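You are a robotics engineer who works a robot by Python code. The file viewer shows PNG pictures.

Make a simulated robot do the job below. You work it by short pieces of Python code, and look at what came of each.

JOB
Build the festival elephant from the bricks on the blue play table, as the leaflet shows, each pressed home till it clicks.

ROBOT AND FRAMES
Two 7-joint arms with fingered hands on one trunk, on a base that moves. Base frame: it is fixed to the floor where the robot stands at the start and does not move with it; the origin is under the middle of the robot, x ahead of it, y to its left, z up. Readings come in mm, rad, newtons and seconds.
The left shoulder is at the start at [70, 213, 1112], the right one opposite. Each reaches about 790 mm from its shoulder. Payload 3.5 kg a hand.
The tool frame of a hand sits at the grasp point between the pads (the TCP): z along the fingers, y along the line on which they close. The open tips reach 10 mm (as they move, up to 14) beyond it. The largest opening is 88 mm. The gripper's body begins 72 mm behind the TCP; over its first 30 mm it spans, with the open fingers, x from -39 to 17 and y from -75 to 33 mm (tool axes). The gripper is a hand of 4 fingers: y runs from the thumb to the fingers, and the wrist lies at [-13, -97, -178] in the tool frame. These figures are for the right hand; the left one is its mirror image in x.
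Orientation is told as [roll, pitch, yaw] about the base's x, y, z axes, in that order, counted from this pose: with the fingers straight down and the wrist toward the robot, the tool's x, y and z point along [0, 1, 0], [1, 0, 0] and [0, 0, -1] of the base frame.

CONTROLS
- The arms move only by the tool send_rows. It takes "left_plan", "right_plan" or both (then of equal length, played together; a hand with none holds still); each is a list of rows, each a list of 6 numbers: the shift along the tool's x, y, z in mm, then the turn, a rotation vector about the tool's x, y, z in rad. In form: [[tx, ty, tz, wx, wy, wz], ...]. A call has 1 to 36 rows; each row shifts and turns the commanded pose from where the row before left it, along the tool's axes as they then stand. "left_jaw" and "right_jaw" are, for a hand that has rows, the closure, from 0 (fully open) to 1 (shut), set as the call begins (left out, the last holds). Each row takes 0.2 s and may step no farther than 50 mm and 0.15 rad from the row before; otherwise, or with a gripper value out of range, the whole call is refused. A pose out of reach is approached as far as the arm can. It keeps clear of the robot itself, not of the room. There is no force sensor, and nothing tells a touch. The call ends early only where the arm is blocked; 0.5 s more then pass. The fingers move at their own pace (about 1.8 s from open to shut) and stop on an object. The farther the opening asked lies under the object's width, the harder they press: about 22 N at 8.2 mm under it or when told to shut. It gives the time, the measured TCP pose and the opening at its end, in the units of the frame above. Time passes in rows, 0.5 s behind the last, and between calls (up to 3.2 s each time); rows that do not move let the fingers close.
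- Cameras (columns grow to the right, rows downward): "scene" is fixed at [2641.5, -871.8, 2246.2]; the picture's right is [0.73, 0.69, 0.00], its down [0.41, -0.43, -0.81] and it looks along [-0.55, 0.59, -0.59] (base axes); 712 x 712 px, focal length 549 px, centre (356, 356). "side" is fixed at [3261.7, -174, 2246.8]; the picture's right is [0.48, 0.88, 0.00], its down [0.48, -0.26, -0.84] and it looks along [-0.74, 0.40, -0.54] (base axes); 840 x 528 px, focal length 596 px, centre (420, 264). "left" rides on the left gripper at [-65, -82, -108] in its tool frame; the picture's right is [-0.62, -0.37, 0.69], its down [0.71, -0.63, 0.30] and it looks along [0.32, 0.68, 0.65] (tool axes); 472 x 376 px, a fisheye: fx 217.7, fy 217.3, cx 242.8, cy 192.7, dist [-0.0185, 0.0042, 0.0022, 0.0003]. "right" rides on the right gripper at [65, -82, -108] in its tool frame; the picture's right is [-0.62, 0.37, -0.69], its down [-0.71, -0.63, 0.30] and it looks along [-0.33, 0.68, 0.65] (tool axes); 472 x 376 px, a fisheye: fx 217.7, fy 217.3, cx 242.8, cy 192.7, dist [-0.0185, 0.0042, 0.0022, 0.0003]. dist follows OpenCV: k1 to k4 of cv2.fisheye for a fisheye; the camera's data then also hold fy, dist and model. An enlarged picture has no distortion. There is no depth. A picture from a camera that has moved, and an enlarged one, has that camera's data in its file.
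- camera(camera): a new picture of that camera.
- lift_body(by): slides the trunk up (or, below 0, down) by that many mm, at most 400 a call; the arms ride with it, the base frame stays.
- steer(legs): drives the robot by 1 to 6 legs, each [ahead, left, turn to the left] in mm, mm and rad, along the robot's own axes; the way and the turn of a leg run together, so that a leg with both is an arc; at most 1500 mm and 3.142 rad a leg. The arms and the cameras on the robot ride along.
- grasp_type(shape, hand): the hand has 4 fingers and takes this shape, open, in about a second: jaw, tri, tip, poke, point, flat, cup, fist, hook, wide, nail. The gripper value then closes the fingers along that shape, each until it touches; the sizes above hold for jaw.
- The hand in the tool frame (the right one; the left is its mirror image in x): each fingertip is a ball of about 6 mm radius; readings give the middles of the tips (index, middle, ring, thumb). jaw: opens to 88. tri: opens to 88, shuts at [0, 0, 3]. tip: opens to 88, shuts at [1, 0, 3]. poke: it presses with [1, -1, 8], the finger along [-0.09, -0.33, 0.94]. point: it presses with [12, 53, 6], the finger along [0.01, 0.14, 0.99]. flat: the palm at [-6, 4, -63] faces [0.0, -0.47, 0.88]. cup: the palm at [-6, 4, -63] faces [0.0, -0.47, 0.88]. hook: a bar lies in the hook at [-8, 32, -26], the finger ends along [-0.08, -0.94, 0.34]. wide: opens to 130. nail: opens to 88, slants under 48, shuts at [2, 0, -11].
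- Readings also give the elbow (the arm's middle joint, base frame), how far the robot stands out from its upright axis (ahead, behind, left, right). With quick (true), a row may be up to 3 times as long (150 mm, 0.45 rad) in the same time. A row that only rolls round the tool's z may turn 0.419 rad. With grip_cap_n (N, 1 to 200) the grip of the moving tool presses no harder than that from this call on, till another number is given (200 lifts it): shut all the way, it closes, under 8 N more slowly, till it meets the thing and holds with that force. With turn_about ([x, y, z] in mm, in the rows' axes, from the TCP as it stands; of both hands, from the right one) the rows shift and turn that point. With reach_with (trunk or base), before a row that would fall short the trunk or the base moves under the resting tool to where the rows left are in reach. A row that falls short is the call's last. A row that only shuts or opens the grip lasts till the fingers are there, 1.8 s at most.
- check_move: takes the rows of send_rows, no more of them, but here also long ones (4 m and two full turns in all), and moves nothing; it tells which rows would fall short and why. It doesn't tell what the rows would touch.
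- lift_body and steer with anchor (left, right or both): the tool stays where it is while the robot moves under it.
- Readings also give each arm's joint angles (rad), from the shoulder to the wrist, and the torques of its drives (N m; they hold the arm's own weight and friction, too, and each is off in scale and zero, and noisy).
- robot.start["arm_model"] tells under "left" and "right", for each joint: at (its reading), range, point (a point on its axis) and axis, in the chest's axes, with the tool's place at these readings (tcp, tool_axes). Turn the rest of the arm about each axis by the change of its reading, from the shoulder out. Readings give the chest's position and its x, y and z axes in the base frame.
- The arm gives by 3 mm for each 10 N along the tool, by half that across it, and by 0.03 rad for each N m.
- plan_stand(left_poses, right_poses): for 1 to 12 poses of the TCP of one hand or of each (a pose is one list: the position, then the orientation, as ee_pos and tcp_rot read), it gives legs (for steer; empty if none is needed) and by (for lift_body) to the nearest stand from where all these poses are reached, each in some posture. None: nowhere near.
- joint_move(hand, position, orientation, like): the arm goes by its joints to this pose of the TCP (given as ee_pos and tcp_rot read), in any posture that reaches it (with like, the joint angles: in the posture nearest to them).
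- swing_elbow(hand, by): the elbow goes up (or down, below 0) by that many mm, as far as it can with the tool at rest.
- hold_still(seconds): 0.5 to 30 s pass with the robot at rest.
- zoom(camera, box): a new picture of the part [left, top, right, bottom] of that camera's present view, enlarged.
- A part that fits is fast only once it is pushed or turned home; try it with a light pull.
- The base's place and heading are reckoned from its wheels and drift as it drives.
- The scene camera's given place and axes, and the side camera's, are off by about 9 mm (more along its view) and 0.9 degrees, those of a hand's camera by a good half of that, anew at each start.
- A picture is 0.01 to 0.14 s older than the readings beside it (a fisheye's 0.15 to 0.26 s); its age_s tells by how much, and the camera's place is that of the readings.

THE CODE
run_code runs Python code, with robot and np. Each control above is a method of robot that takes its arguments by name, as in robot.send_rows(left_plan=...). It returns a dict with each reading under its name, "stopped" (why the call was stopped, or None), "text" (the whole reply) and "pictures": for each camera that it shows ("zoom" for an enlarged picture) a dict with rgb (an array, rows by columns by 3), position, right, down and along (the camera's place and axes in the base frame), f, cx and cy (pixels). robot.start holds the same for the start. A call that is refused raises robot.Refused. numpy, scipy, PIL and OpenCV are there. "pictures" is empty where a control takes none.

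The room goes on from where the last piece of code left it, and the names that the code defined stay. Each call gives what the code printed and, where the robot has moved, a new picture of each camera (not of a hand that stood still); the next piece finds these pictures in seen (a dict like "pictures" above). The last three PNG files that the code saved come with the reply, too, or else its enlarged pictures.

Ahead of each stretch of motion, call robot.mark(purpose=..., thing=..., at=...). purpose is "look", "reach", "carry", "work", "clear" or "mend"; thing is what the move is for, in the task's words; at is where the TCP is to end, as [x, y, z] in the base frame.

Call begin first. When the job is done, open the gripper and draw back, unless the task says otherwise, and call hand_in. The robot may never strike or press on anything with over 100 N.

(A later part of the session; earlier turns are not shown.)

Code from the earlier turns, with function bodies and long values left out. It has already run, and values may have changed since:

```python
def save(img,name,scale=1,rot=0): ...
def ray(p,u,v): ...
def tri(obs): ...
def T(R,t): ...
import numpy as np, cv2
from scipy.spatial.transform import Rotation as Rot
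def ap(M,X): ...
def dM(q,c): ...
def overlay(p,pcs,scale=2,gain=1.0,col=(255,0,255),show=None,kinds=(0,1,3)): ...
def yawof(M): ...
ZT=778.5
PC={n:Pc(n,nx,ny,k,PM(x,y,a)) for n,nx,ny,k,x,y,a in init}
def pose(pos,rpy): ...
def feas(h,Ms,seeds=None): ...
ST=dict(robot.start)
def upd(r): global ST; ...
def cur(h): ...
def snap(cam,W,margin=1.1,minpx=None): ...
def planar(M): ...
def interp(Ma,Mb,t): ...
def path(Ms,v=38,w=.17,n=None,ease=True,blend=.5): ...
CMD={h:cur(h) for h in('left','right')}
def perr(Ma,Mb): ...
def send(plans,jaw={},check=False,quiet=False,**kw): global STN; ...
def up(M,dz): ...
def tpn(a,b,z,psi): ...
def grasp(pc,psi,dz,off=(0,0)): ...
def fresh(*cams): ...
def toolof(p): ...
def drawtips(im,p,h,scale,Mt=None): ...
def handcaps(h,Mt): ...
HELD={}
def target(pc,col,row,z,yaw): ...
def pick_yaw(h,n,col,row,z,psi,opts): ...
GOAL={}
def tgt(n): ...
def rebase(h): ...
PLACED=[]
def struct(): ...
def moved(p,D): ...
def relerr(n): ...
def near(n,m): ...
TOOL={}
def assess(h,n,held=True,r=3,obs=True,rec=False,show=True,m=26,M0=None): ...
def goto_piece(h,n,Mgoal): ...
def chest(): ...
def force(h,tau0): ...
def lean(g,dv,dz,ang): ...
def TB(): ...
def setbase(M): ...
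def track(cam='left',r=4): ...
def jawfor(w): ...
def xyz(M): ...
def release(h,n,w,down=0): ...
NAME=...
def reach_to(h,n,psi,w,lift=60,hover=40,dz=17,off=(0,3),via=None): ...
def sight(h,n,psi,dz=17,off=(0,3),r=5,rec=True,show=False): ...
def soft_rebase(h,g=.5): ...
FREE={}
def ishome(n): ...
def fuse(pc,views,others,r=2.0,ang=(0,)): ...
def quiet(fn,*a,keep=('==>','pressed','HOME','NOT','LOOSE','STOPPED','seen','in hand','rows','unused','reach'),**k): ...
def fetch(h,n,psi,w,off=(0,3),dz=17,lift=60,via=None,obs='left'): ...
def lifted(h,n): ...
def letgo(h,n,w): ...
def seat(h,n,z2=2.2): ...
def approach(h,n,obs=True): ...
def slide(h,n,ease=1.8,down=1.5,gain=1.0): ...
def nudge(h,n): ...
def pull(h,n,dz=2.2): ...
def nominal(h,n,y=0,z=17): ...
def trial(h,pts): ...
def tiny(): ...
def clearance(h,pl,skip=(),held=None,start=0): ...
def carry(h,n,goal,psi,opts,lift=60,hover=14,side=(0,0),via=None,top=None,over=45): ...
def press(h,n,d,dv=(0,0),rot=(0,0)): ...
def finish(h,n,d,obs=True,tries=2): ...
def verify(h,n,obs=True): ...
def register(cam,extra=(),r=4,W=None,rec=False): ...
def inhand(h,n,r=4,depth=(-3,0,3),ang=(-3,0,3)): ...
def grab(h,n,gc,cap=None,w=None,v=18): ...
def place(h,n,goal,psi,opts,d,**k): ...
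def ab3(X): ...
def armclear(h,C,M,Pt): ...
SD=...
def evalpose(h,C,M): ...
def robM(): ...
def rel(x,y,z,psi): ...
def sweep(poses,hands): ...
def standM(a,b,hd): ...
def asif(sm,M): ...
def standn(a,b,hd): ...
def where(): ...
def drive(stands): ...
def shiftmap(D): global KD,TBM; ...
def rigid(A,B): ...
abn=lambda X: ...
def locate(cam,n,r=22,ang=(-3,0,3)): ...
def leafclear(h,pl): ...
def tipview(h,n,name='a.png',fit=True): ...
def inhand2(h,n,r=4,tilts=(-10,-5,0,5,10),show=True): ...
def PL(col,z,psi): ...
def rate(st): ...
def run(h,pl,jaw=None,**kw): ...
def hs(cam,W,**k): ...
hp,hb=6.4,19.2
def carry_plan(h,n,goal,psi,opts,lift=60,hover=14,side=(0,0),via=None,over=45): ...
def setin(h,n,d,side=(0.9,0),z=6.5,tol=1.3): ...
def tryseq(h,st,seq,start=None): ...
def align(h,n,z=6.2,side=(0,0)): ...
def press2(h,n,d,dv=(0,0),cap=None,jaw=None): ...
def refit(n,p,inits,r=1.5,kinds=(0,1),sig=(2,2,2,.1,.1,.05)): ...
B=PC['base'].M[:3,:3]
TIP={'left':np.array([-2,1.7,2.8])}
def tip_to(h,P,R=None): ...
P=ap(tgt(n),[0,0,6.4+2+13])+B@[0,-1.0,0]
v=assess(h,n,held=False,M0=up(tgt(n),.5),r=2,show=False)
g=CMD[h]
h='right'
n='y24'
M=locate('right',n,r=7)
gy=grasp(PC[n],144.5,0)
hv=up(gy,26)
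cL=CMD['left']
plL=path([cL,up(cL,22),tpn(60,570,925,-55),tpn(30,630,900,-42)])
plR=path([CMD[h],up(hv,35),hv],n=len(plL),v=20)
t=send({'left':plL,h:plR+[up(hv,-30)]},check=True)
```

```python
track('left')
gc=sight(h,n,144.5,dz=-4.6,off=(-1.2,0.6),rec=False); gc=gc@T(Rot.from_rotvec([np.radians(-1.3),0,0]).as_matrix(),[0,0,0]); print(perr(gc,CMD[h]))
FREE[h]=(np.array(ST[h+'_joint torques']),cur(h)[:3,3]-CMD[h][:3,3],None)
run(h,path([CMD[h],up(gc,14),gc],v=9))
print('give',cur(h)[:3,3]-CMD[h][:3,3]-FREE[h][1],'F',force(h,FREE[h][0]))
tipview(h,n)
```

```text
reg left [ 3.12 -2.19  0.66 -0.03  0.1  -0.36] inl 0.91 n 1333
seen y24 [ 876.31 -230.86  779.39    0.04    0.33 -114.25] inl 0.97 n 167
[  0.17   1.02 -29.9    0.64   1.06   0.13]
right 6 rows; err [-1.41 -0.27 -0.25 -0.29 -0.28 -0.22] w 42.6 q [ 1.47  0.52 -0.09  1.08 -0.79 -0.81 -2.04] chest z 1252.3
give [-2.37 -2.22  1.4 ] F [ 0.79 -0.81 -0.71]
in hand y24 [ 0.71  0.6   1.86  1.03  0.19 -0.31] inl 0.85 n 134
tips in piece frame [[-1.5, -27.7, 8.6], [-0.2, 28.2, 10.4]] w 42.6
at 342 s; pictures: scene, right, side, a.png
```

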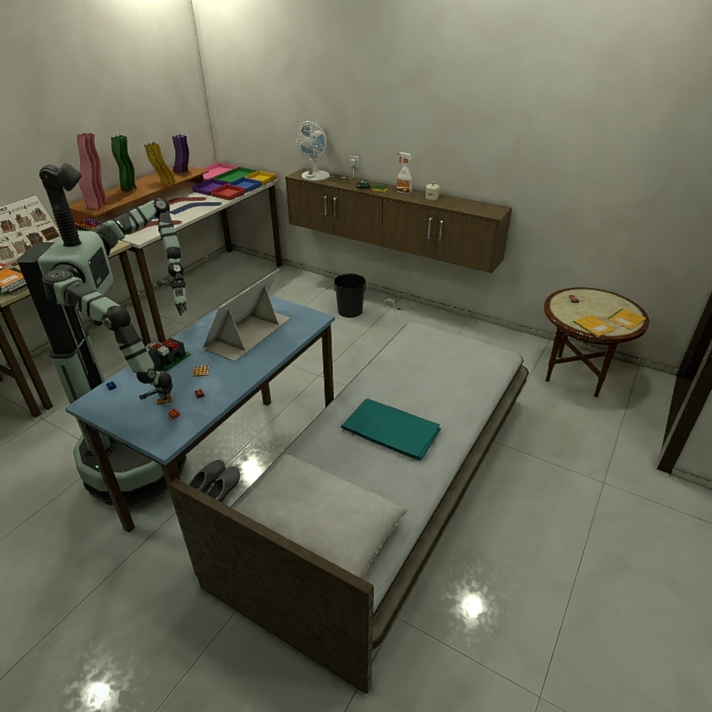

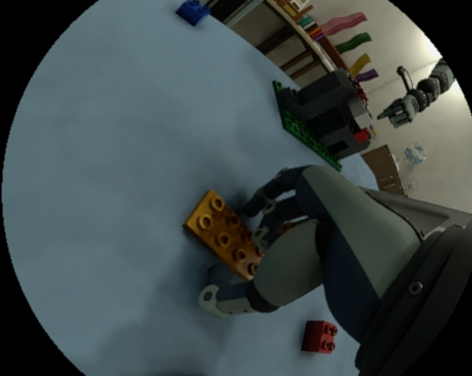

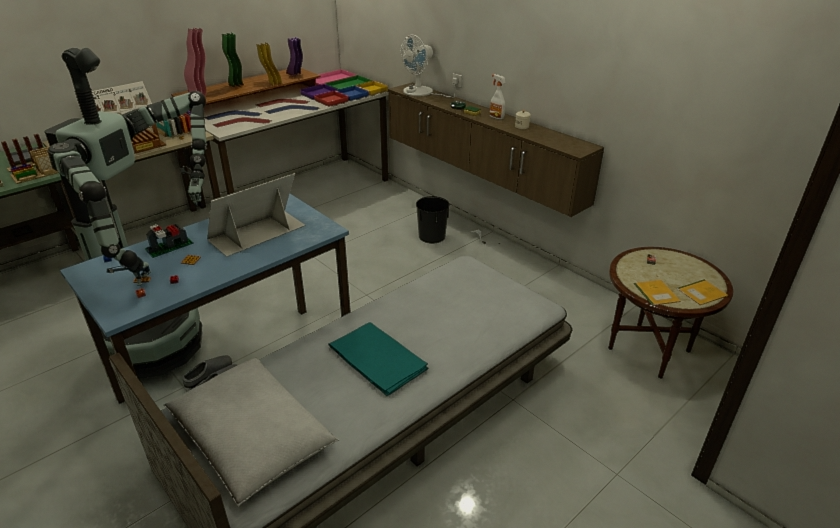

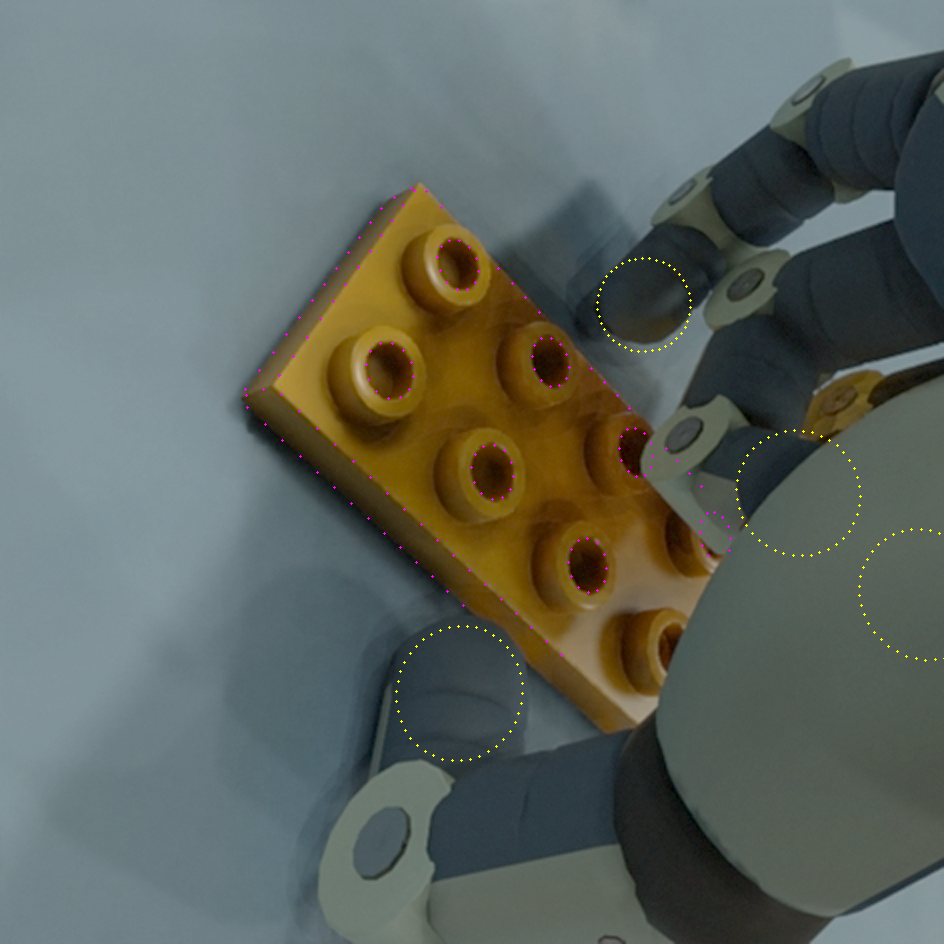

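```python
g=up(CMD[h],-2.6)
send({h:[g,g,g,g,g]},jaw={h:1.0},grip_cap_n=5)
print('give',cur(h)[:3,3]-CMD[h][:3,3]-FREE[h][1],'F',force(h,FREE[h][0]),ST['right_fingertips'])
tipview(h,n)
```

```text
right 5 rows; err [-0.51  0.63  1.95 -0.19 -0.32 -0.22] w 27.7 q [ 1.47  0.52 -0.09  1.08 -0.79 -0.81 -2.04] chest z 1252.3
give [-1.47 -1.32  3.6 ] F [ 0.32 -0.59 -5.  ] [[0.7, 17.8, -10.6], [-8.2, -3.3, -43.3], [-21.0, -5.8, -49.2], [0.9, -22.6, -12.1]]
in hand y24 [0.8  0.57 4.39 0.9  0.08 0.51] inl 0.85 n 119
tips in piece frame [[-0.3, -18.3, 6.5], [0.3, 22.1, 7.4]] w 27.7
at 343 s; pictures: scene, right, side, a.png
```

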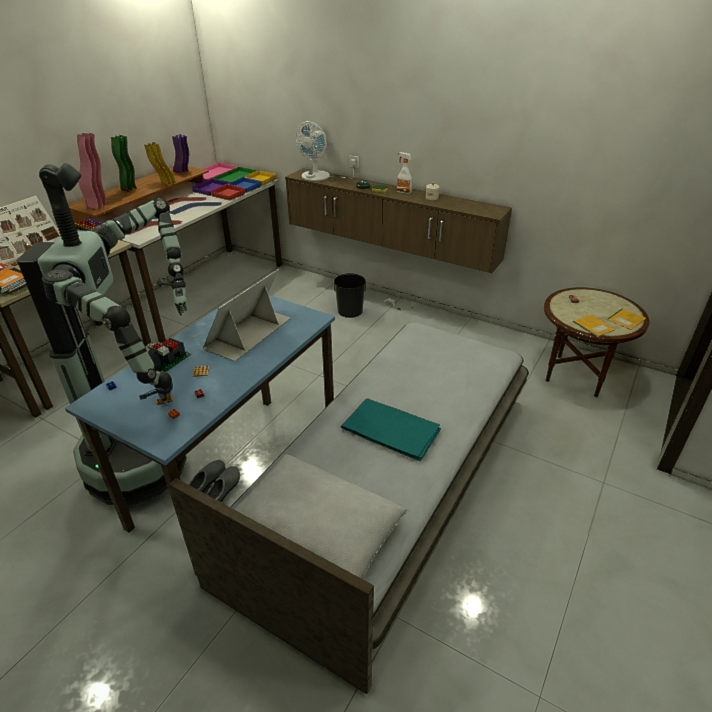

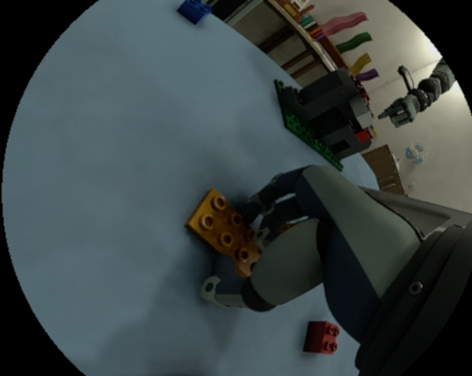

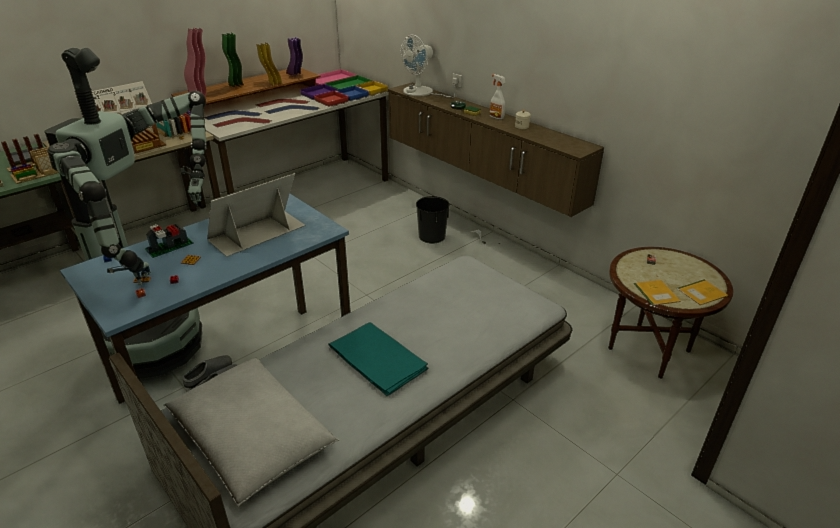

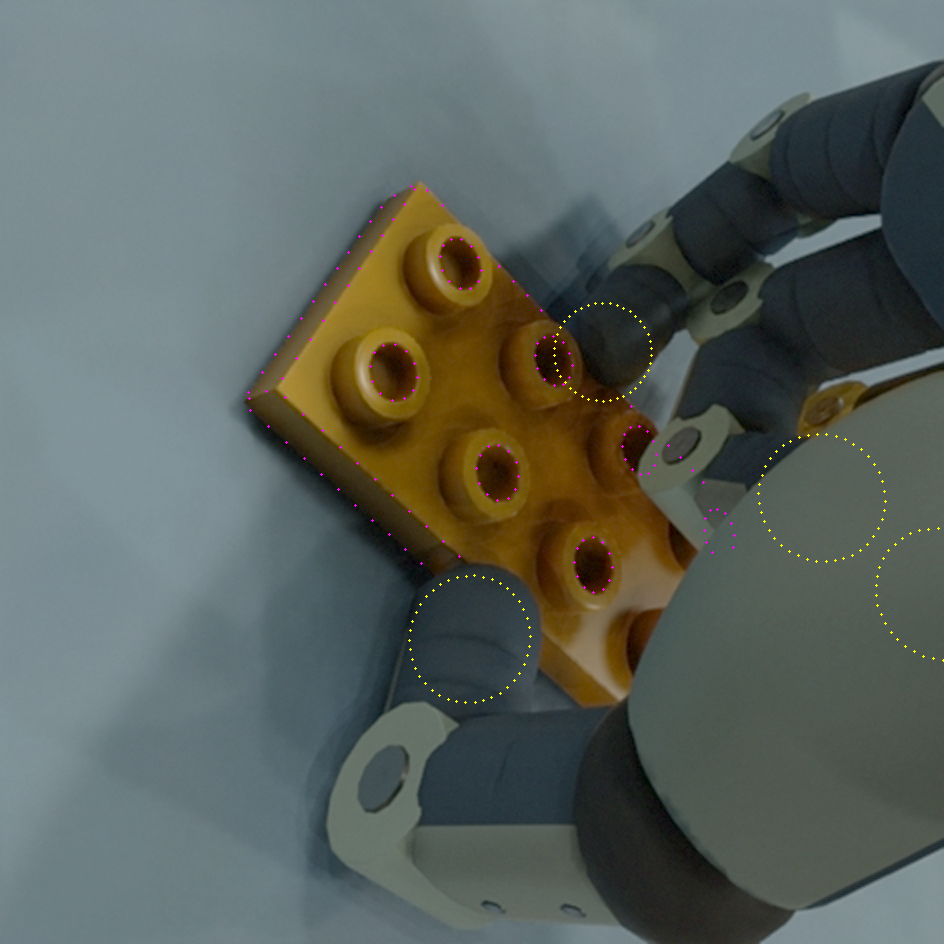

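```python
p=inhand(h,n)
robot.mark(purpose='carry',thing=NAME[n],at=xyz(target(PC[n],3.5,2.5,hp+4*hb,90)))
c=CMD[h]; run(h,[up(c,z) for z in (4,12,20,28)])
p=inhand2(h,n,tilts=(-8,-4,0,4,8)); print(ST['right_fingertips'])
print('tips in piece frame',ap(np.linalg.inv(HELD[h,n]),np.array(ST[h+'_fingertips'])[[0,3]]).round(1).tolist())
pl=carry_plan(h,n,(3.5,2.5,hp+4*hb),90,(90,-90),lift=75,via=[tpn(215,450,920,100)],over=25,hover=15)
print(clearance(h,pl,held=n)); print(send({h:pl+[up(pl[-1],-14),up(pl[-1],-25)]},check=True).split('\nright fingertips')[0][:200])
```

```text
in hand y24 [0.8  0.6  4.39 0.9  0.06 0.5 ] inl 0.84 n 119
right 4 rows; err [-0.21  0.93 -2.15 -0.29 -0.28 -0.22] w 25.7 q [ 1.57  0.5  -0.16  1.19 -0.8  -0.8  -2.05] chest z 1252.6
in hand y24 [0.64 0.86 0.75 4.62 4.9  0.12] inl 0.91 n 128 w 25.7
[[1.2, 18.3, -10.2], [-7.1, -2.3, -48.5], [-21.6, -5.5, -52.9], [0.8, -20.9, -11.4]]
tips in piece frame [[-0.3, -18.3, 11.0], [-0.7, 20.8, 9.0]]
13 rows clearance [(10, 'L26')] leaflet 106
[(69, 'orange'), (76, 'orange'), (97, 'orange'), (106, 'red22'), (99, 'white'), (66, 'white'), (43, 'white'), (31, 'white'), (27, 'white'), (28, 'white'), (24, 'redpl'), (20, 'L26'), (10, 'L26')]
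every row is in reach
at 345 s; pictures: scene, right, side, a.png
```

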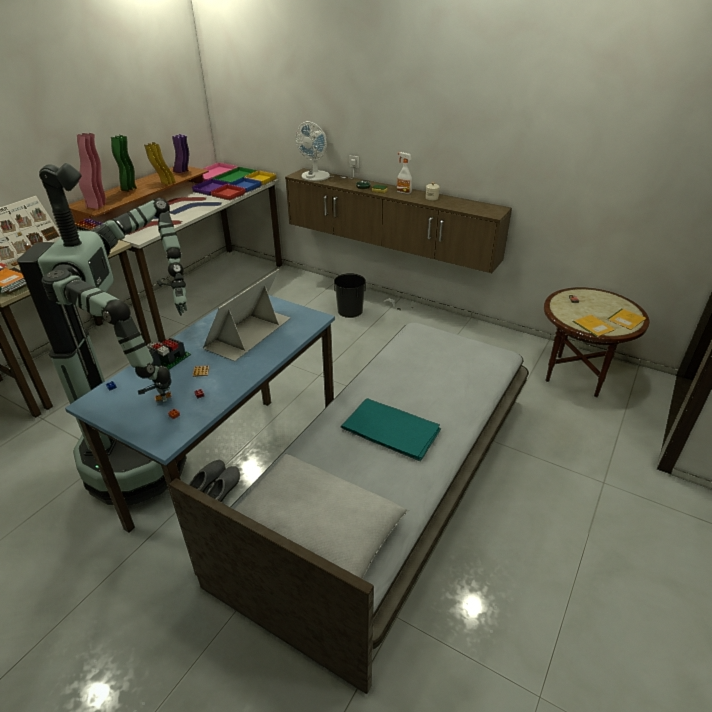

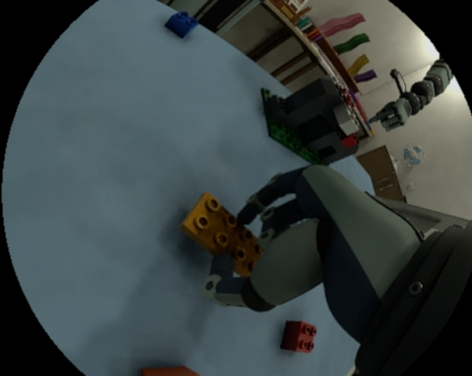

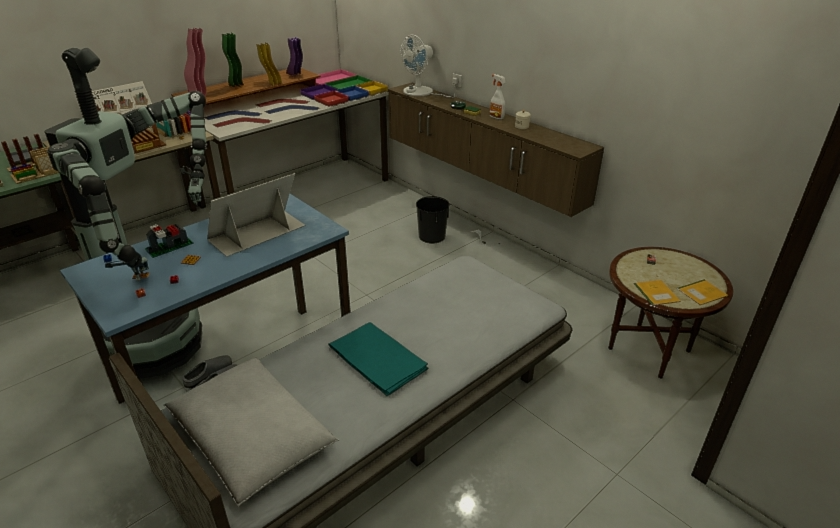

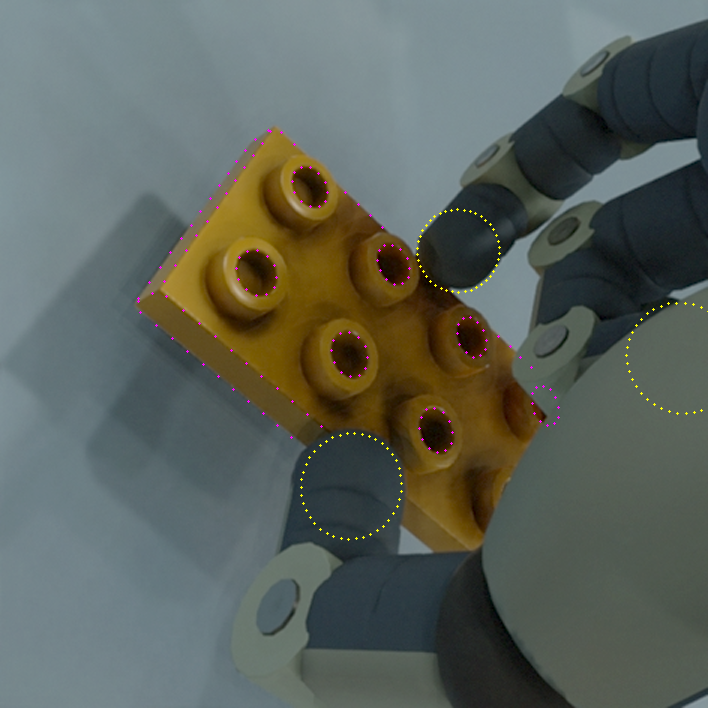

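```python
Mt=toolof(p); Mi=np.linalg.inv(Mt)
def onx(p,uv,x):
    d=Mi[:3,:3]@ray(p,uv[0]/1.5,uv[1]/1.5); o=ap(Mi,p['position']); return o+d*(x-o[0])/d[0]
for nm,uv,x in [('thumb pin',(278,607),7.5),('rim',(232,635),7.5),('rim',(243,662),7.5),('rim',(280,680),7.5),('rim',(250,590),7.5),('back',(350,695),6),('back',(450,703),6),('idx pin',(487,155),7),('idx rim',(470,155),7),('pip',(595,63),7),('pip rim',(600,40),7)]:
    P=onx(p,uv,x); print(nm,P.round(1),'in plate frame',ap(np.linalg.inv(HELD[h,n]),P).round(1))
fresh('left'); pz=snap('left',ap(Mt,[[0,-60,-60],[0,60,10],[0,60,-60],[0,-60,10]])); save(np.clip(255*(pz['rgb']/255.)**(1/1.8),0,255).astype(np.uint8),'a.png',2)
```

```text
thumb pin [  7.5 -40.  -19.4] in plate frame [ 5.3 40.5 16. ]
rim [  7.5 -43.  -13.9] in plate frame [ 5.8 43.1 10.3]
rim [  7.5 -45.6 -18.1] in plate frame [ 5.4 46.  14.3]
rim [  7.5 -47.  -25.3] in plate frame [ 4.8 48.  21.3]
rim [  7.5 -38.2 -12.9] in plate frame [ 5.9 38.2  9.7]
back [  6.  -47.  -33.9] in plate frame [ 2.6 48.7 29.7]
back [  6.  -46.9 -46.2] in plate frame [ 1.6 49.5 41.9]
idx pin [  7.   31.5 -14.7] in plate frame [  5.1 -31.1  17. ]
idx rim [  7.   33.5 -10.2] in plate frame [  5.5 -33.4  12.7]
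pip [  7.   45.7 -30.5] in plate frame [  3.7 -44.   33.9]
pip rim [  7.   52.5 -29.3] in plate frame [  3.8 -50.8  33.2]
at 345 s; pictures: a.png
```

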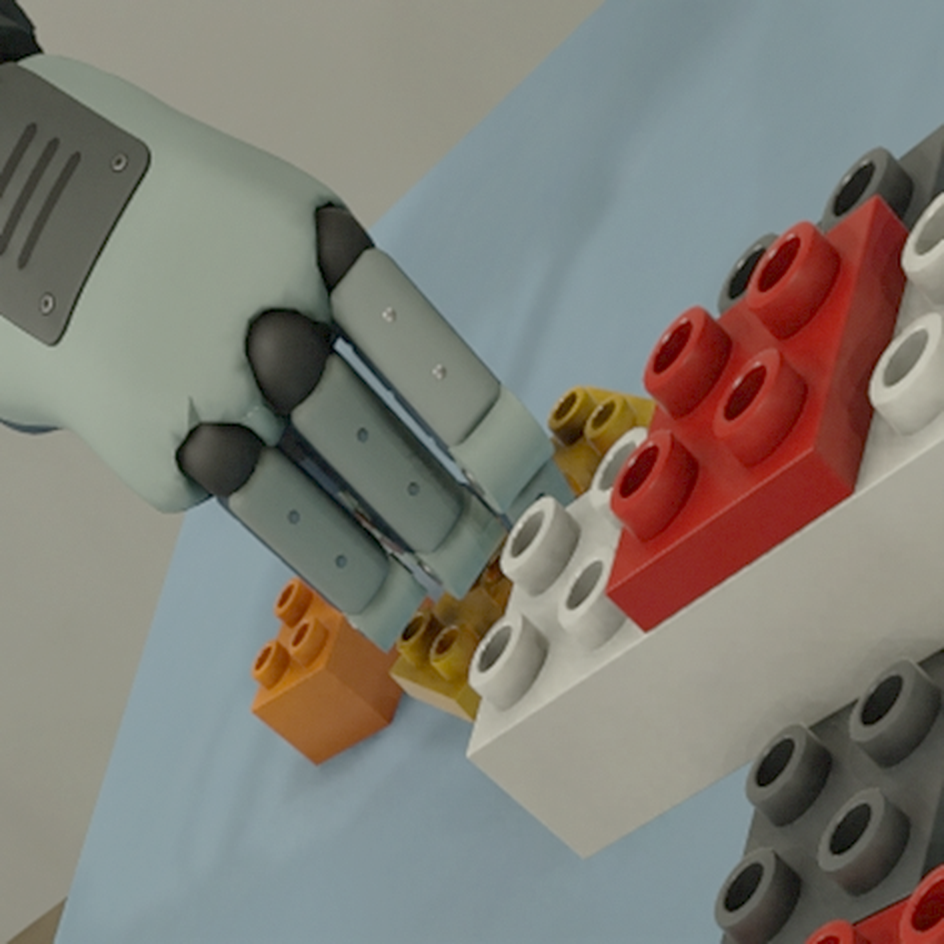

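```python
yawB=pick_yaw(h,n,3.5,2.5,hp+4*hb,-90,(90,-90))
hovB=up(target(PC[n],3.5,2.5,hp+4*hb,yawB),15)@np.linalg.inv(HELD[h,n]); c=CMD[h]
for vias in [[tpn(300,260,880,110),tpn(280,350,910,30),tpn(230,450,920,-50)],[tpn(300,260,880,110),tpn(300,380,910,30),tpn(240,480,920,-60)],[tpn(280,260,880,175),tpn(230,400,920,225)]]:
    pl=path([c]+vias+[up(hovB,25),hovB]); print(len(pl),send({h:pl+[up(hovB,-25)]},check=True).split('\nright fingertips')[0][:300])
ok,q,oks=feas(h,[np.linalg.inv(chest())@hovB],seeds=SD); print(q[0][oks[0]].round(2))
```

```text
32 right hand would fall short: row 29, 30, 31, 33 (row 29: joint 2, 5 at its end (1 is at the shoulder); short by 6.0 mm and 0.035 rad; the last pose is in reach with the trunk moved by -400.0 mm; with reach_with the robot looks for a place from which the rows are in reach)
32 right hand would fall short: row 29, 30, 31, 33 (row 29: joint 2, 5 at its end (1 is at the shoulder); short by 19.0 mm and 0.087 rad; the last pose is in reach with the trunk moved by -400.0 mm; with reach_with the robot looks for a place from which the rows are in reach)
18 right hand would fall short: row 12, 13, 14, 15, 16, 17 (row 12: the arm would meet the robot's body; short by 9.0 mm and 0.052 rad; the last pose is in reach with the trunk moved by -400.0 mm; with reach_with the robot looks for a place from which the rows are in reach)
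[]
at 345 s; pictures: scene, side
```

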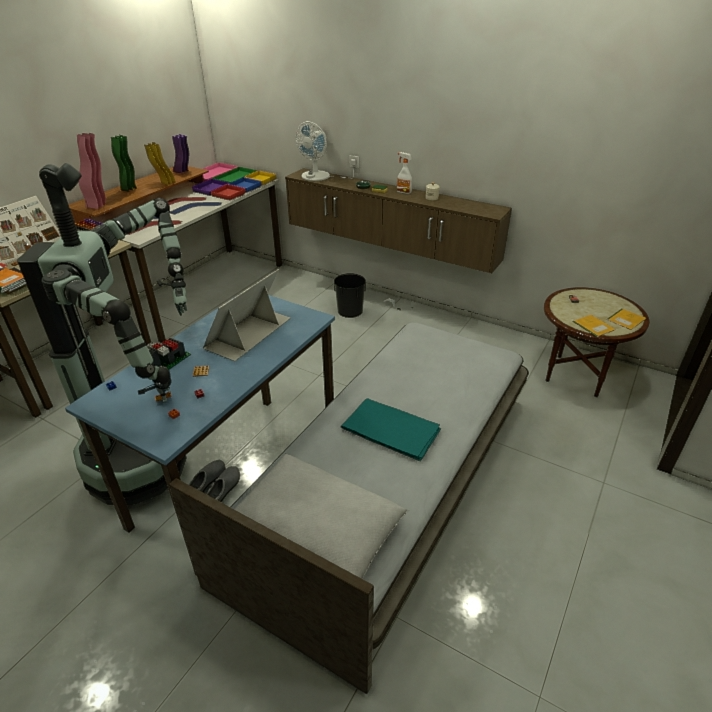

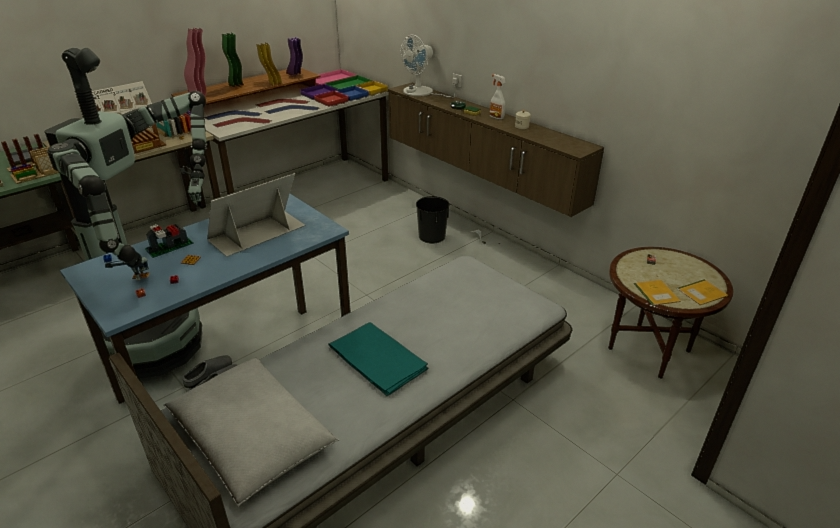

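```python
TILT={}
def tgt(n):
    M=target(PC[n],*GOAL[n])
    if n in TILT:
        B=PC['base'].M[:3,:3]; M=dM(np.r_[0,0,0,B[:,1]*np.radians(-TILT[n])],M[:3,3]-B[:,0]*15.0)@M
    return M
TILT['y24']=6
pl=carry_plan(h,n,(3.5,2.5,hp+4*hb),90,(90,-90),lift=75,via=[tpn(215,455,925,100)],over=28,hover=17,side=(-2,0))
print(clearance(h,pl,held=n)); print(send({h:pl+[up(pl[-1],-14),up(pl[-1],-25)]},check=True).split('\nright fingertips')[0][:200])
HINGE=np.array([.8,-40,-19.4])
def hingeclear(M,extra=0):
    P=ap(np.linalg.inv(PC['base'].M),ap(M,HINGE-[0,extra,0])); q=np.array([P[0]-16.32,P[2]-(2*hp+5*hb)])
    return round(np.hypot(max(-q[0],0),max(q[1],0))-7.5,1)
print([hingeclear(M) for M in pl],[hingeclear(up(tgt(n),z)@np.linalg.inv(HELD[h,n]),e) for z,e in[(6,0),(3,0),(2,0),(2,3.5)]])
robot.mark(purpose='carry',thing=NAME[n],at=xyz(tgt(n)@np.linalg.inv(HELD[h,n])))
run(h,pl); v=assess(h,n,r=4); print(hingeclear(TOOL[h]))
```

```text
13 rows clearance [(12, 'red24')] leaflet 105
[(69, 'orange'), (76, 'orange'), (97, 'orange'), (106, 'red22'), (98, 'white'), (66, 'white'), (44, 'white'), (34, 'white'), (33, 'white'), (35, 'white'), (32, 'redpl'), (22, 's24'), (12, 'red24')]
every row is in reach
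[np.float64(-7.5), np.float64(-7.5), np.float64(-7.5), np.float64(4.8), np.float64(17.0), np.float64(25.6), np.float64(32.7), np.float64(38.8), np.float64(42.8), np.float64(42.0), np.float64(33.3), np.float64(18.2), np.float64(9.6)] [np.float64(2.3), np.float64(2.2), np.float64(2.2), np.float64(-1.3)]
right 13 rows; err [-1.55  0.58  3.    0.37 -0.02 -0.09] w 25.2 q [ 1.97  0.03  0.24  2.14 -0.36  0.46 -1.06] chest z 1251.9
 reg right [-0.92  0.51 -2.14 -0.06  0.05  0.04] inl 0.83 n 554
 reg left [-0.71  1.58  0.26 -0.01  0.04 -0.04] inl 0.89 n 1178
    right [-2.2  -0.32 19.97  3.93  2.43 -2.42] 0.93/108 | left [-2.44 -0.22 19.65  4.19  2.24 -2.43] 0.94/117
 ==> y24 [-2.37 -0.19 19.7   4.13  2.33 -2.46] sd [0.18 0.18 0.21 0.24 0.18 0.17]
 slip in hand [ 0.09 -1.04 -1.38 -2.1   4.15 -2.31] w 25.2
12.1
at 349 s; pictures: scene, right, side, a.png
```

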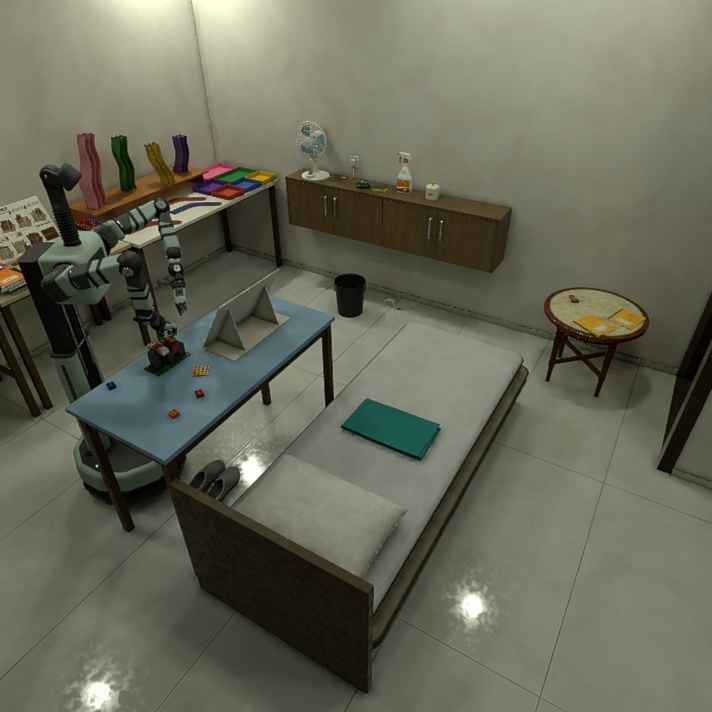

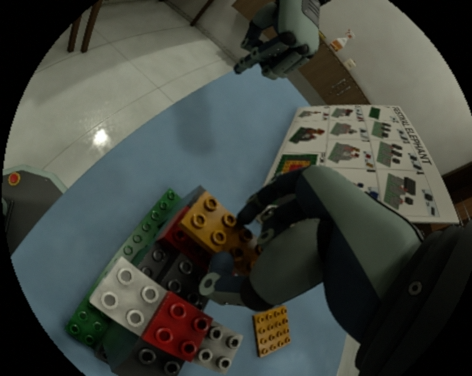

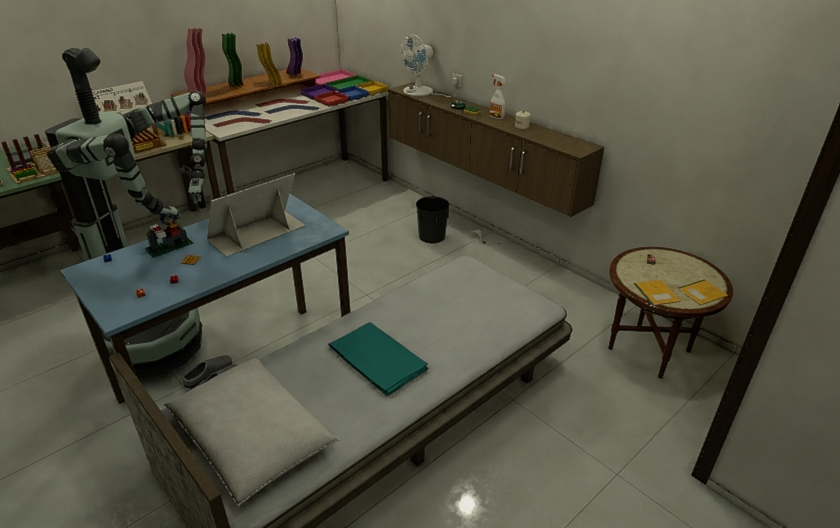

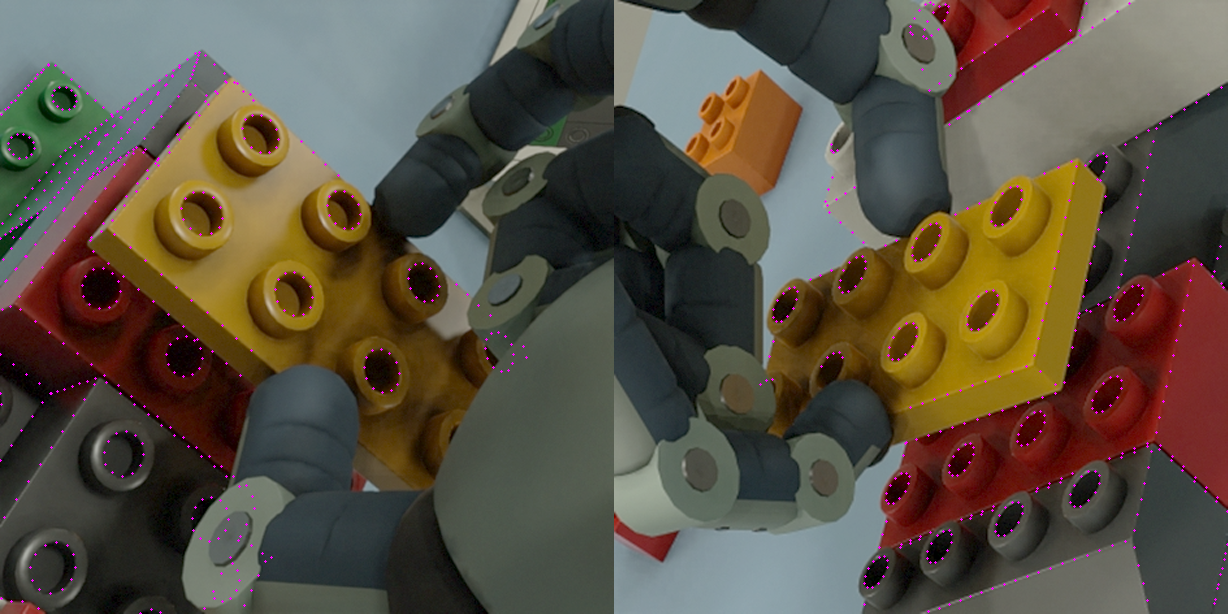

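```python
X,res=tri([(v[0],230/1.3,537/1.3),(v[1],(918-614)/1.3,43/1.3)]); Ti=np.linalg.inv(TOOL[h]); print(ap(Ti,X),res,'in plate',ap(np.linalg.inv(PC[n].M),X))
# rim of the joint in the pin's plane
def onplane(pv,uv,P,nrm):
    d=ray(pv,uv[0]/1.3,uv[1]/1.3); return pv['position']+d*((P-pv['position'])@nrm)/(d@nrm)
for uv in[(183,575),(195,607),(205,510),(255,480),(243,600)]: Y=onplane(v[0],uv,X,TOOL[h][:3,0]); print(ap(Ti,Y).round(1),np.linalg.norm(Y-X).round(1))
for uv in[(955-614,75),(935-614,93),(950-614,25),(880-614,20)]: Y=onplane(v[1],uv,X,TOOL[h][:3,0]); print(ap(Ti,Y).round(1),np.linalg.norm(Y-X).round(1))
HINGE=ap(Ti,X)-[7,0,0]
for th in(0,3,6,8):
    TILT[n]=th; print(th,[hingeclear(up(tgt(n),z)@np.linalg.inv(HELD[h,n]),e) for z,e in[(6,0),(3,0),(2,0),(2,3.5)]])
TILT[n]=6
```

```text
[  7.09 -38.2  -16.34] [0.08105350463800252, 0.0810535046379957] in plate [ 1.99 39.32 15.85]
[  7.1 -42.4 -11.2] 6.7
[  7.1 -45.6 -16.3] 7.4
[  7.1 -35.   -8.8] 8.2
[  7.1 -31.6 -15.5] 6.7
[  7.1 -44.6 -23.6] 9.7
[  7.1 -38.1  -9.3] 7.1
[  7.1 -32.9 -11.7] 7.0
[  7.1 -44.8 -12.1] 7.9
[  7.1 -36.7 -23.1] 6.9
0 [np.float64(1.8), np.float64(1.8), np.float64(1.8), np.float64(-1.7)]
3 [np.float64(2.7), np.float64(2.7), np.float64(2.7), np.float64(-0.8)]
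6 [np.float64(3.7), np.float64(3.7), np.float64(3.7), np.float64(0.2)]
8 [np.float64(4.7), np.float64(4.4), np.float64(4.4), np.float64(0.9)]
at 349 s; pictures: none, as the robot has not moved
```

```python
TILT[n]=4.5
align(h,n,z=7.0,side=(-.4,0)); v=assess(h,n); print(hingeclear(TOOL[h]))
```

```text
reg right [-0.41 -2.77 -1.54 -0.12 -0.04  0.3 ] inl 0.79 n 510
 reg left [ 0.04 -1.53  0.68  0.03  0.04  0.16] inl 0.89 n 1087
    right [-11.08  -1.33   8.2   -0.43  -0.75   0.36] 0.71/45 | left [-12.04  -0.12   8.31  -0.11  -0.29  -0.11] 0.72/47
 ==> y24 [-11.55  -0.92   8.01   0.05  -0.81   0.28] sd [0.25 0.27 0.29 0.7  0.51 0.52]
 slip in hand [ 1.11 -4.98  0.01  0.78  0.29  0.43] w 13.4
9.8
at 351 s; pictures: scene, right, side, a.png
```

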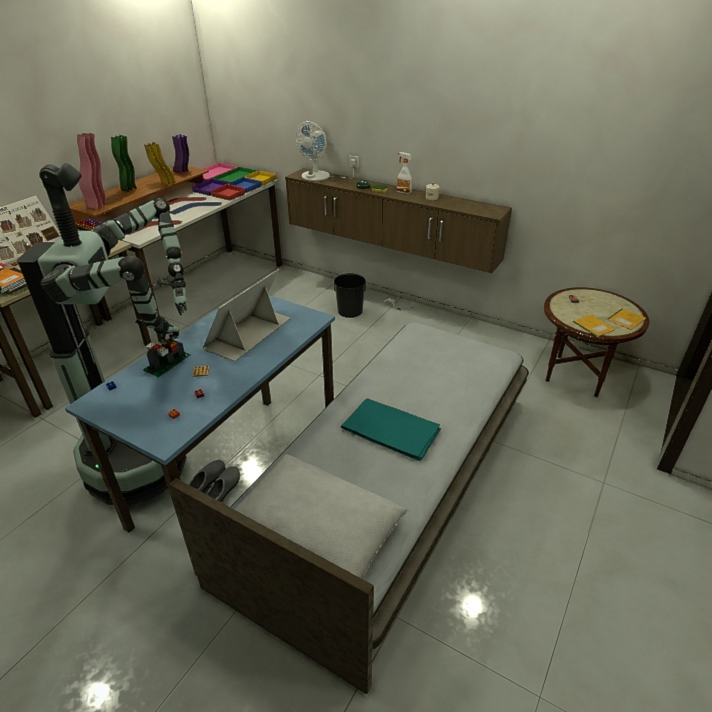

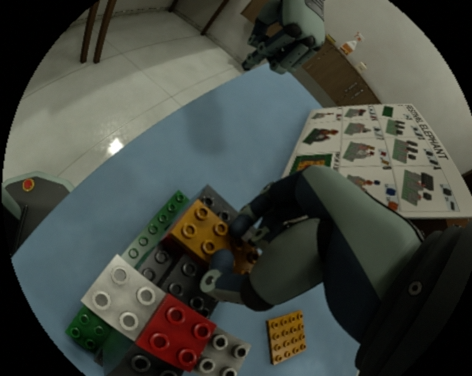

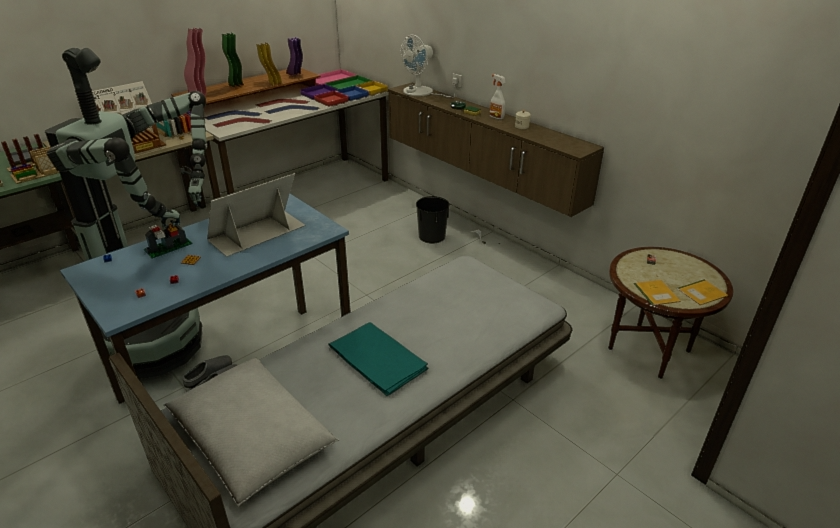

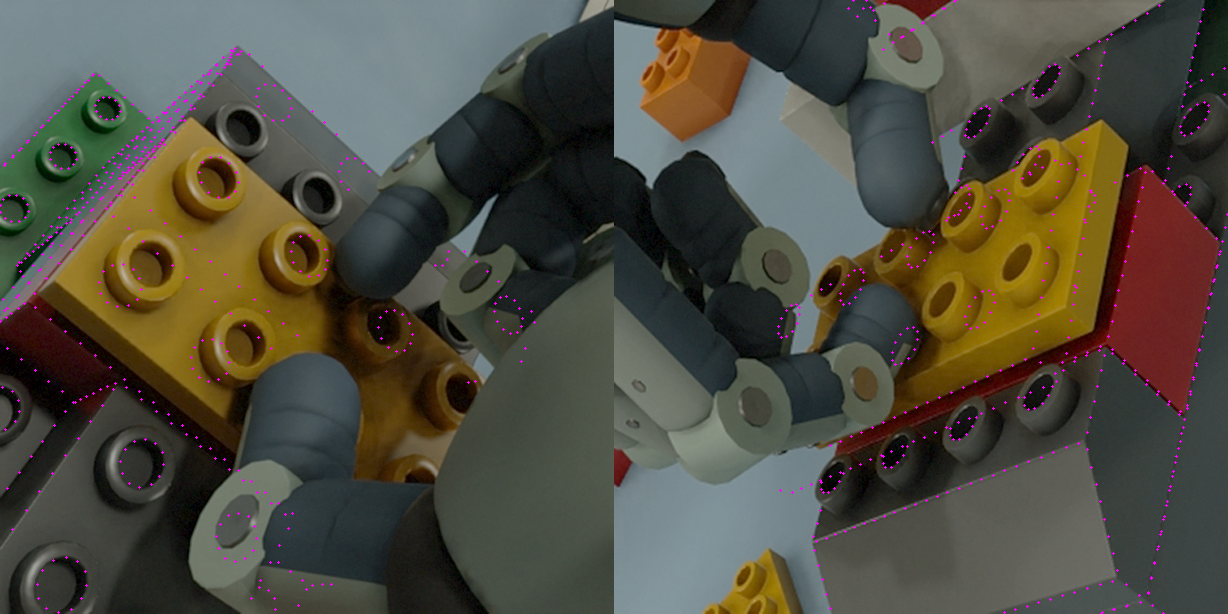

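```python
TILT.clear(); HELD.pop((h,n),None)
fresh('left','right'); track('left')
v=assess(h,n,held=False,M0=up(tgt(n),4.2),r=4,show=False)
for x in v: f=refit(n,x,[(4,0,0),(4,3,0),(4,-3,0),(4,0,3),(4,0,-3)],r=3)
sd=fuse(PC[n],v,struct()); print(relerr(n))
save(np.hstack([drawtips(overlay(x,struct()+[PC[n]],1.3,1.7),x,h,1.3,TOOL[h]) for x in v]),'a.png')
print(perr(cur(h),CMD[h]),ST['right_fingertips'],ST['right_width'])
print('tips rel. plate target',[(np.linalg.inv(PC['base'].M[:3,:3])@(ap(TOOL[h],t_)-tgt(n)[:3,3])).round(1).tolist() for t_ in ST['right_fingertips']])
```

```text
reg left [ 0.05 -1.54  0.67  0.02  0.03  0.16] inl 0.89 n 1149
 reg right [-0.46 -1.28 -1.56 -0.13 -0.04  0.13] inl 0.8 n 511
 reg left [ 0.03 -0.05  0.63  0.02  0.04 -0.01] inl 0.9 n 1134
    right [-0.02 -0.09  3.54 -0.04 -1.48 -0.02] 0.85/107 | left [-0.03 -0.06  3.59  0.12 -2.24 -0.02] 0.91/101
 ==> y24 [ 0.04 -0.04  3.59  0.11 -1.99 -0.05] sd [0.17 0.17 0.22 0.26 0.19 0.17]
 ==> y24 [ 0.03 -0.1   3.61 -0.04 -1.55 -0.04] 0.87 106
 ==> y24 [-0.02 -0.05  3.59  0.12 -2.25 -0.02] 0.9 102
    right [ 0.   -0.09  3.57 -0.05 -1.54 -0.03] 0.86/107 | left [-0.02 -0.05  3.58  0.12 -2.26 -0.02] 0.90/102
[ 0.04 -0.04  3.59  0.1  -2.02 -0.05]
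[ 0.31  1.76  2.54  0.26  0.26 -0.36] [[2.7, 11.6, -9.9], [-7.8, -2.6, -39.8], [-21.5, -5.5, -47.6], [1.8, -16.1, -11.3]] 13.4
tips rel. plate target [[-17.9, -0.5, 19.2], [-5.2, 15.2, 47.5], [-3.0, 30.1, 53.0], [9.7, 1.7, 21.4]]
at 351 s; pictures: a.png
```

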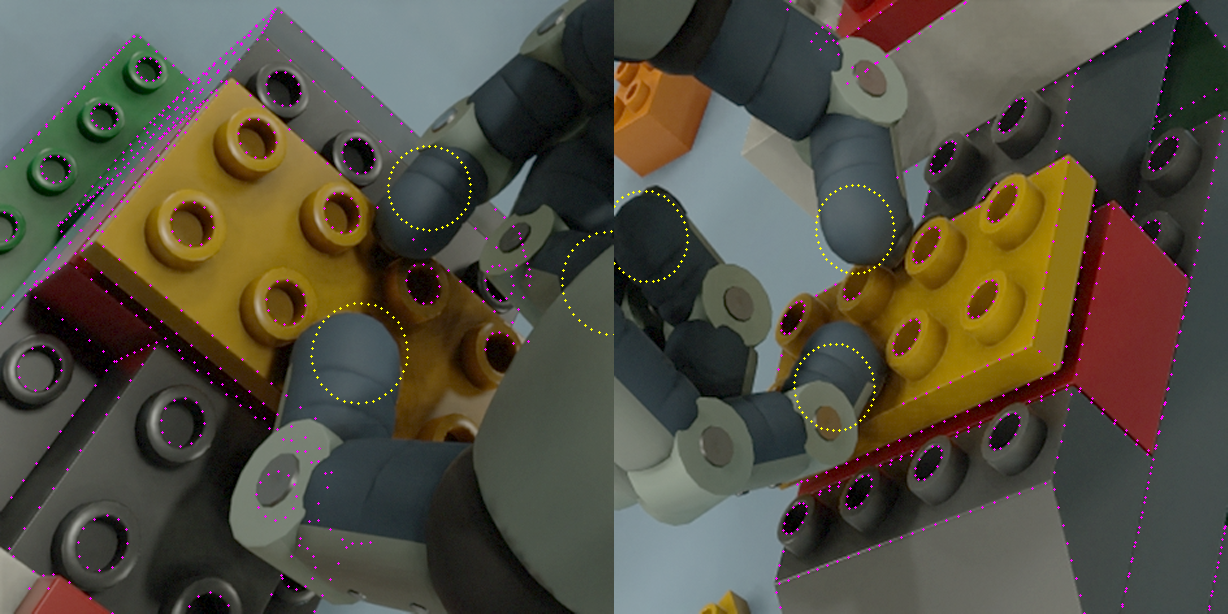

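```python
B=PC['base'].M[:3,:3]; fresh('right'); 
v=assess(h,n,held=False,M0=PC[n].M.copy(),r=1.5,show=False)
TIP['right']=np.array([2,0,-11.])
Md=pose([0,0,0],[0,0,np.radians(yawof(PC['base'].M)+90+90)]); Md[:3,3]=ap(tgt(n),[0,0,6.4+3.6+14])-Md[:3,:3]@TIP['right']
g=CMD[h]@np.linalg.inv(TOOL[h])@Md; print(perr(g,CMD[h]))
robot.mark(purpose='work',thing='press the '+NAME[n]+' home',at=xyz(up(g,-10)))
c=CMD[h]; pl=[up(c,4)]+[up(interp(c,g,t_),4*(1-t_)+1.5*np.sin(np.pi*t_)) for t_ in(.2,.5,.8,1)]
send({h:pl},jaw={h:1.0},grip_cap_n=200)
v=assess(h,n,held=False,M0=PC[n].M.copy(),r=1.5,show=False)
print(ST['right_fingertips'],'tips rel. plate target',[(np.linalg.inv(B)@(ap(TOOL[h],t_)-tgt(n)[:3,3])).round(1).tolist() for t_ in ST['right_fingertips']])
save(np.hstack([drawtips(overlay(x,struct()+[PC[n]],1.3,1.7),x,h,1.3,TOOL[h]) for x in v]),'a.png')
```

```text
reg right [-0.51 -1.35 -1.51 -0.15 -0.01  0.09] inl 0.79 n 562
 reg left [ 0.03 -0.05  0.63  0.02  0.04 -0.01] inl 0.89 n 1126
    right [-0.13 -0.11  3.38  0.03 -1.53  0.06] 0.85/107 | left [ 0.01 -0.03  3.56  0.12 -2.26 -0.04] 0.92/102
 ==> y24 [ 0.   -0.09  3.56  0.13 -2.03 -0.  ] sd [0.17 0.17 0.22 0.26 0.19 0.17]
[ 2.12 -5.71  3.68  3.8  -8.7  -1.97]
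right 5 rows; err [1.98 1.47 2.66 0.23 0.27 0.04] w 0.0 q [ 1.93  0.02  0.22  2.17 -0.38  0.57 -1.16] chest z 1251.9
 reg right [ 1.61 -1.76 -1.35 -0.07  0.08 -0.08] inl 0.81 n 567
 reg left [ 1.42 -0.52  0.54  0.04  0.05 -0.06] inl 0.9 n 1129
    right [-0.21 -0.03  3.34  0.11 -1.64  0.14] 0.94/95 | left [-0.03 -0.02  3.61  0.03 -2.12 -0.06] 0.91/108
 ==> y24 [-0.07 -0.07  3.54  0.09 -1.93  0.09] sd [0.18 0.18 0.22 0.26 0.2  0.18]
[[3.0, -0.4, -11.0], [-8.4, -1.9, -49.5], [-21.0, -4.1, -55.0], [2.3, -8.8, -12.5]] tips rel. plate target [[1.3, -1.9, 22.7], [2.7, 9.6, 61.2], [4.8, 22.2, 66.6], [9.7, -1.2, 24.2]]
at 352 s; pictures: scene, right, side, a.png
```

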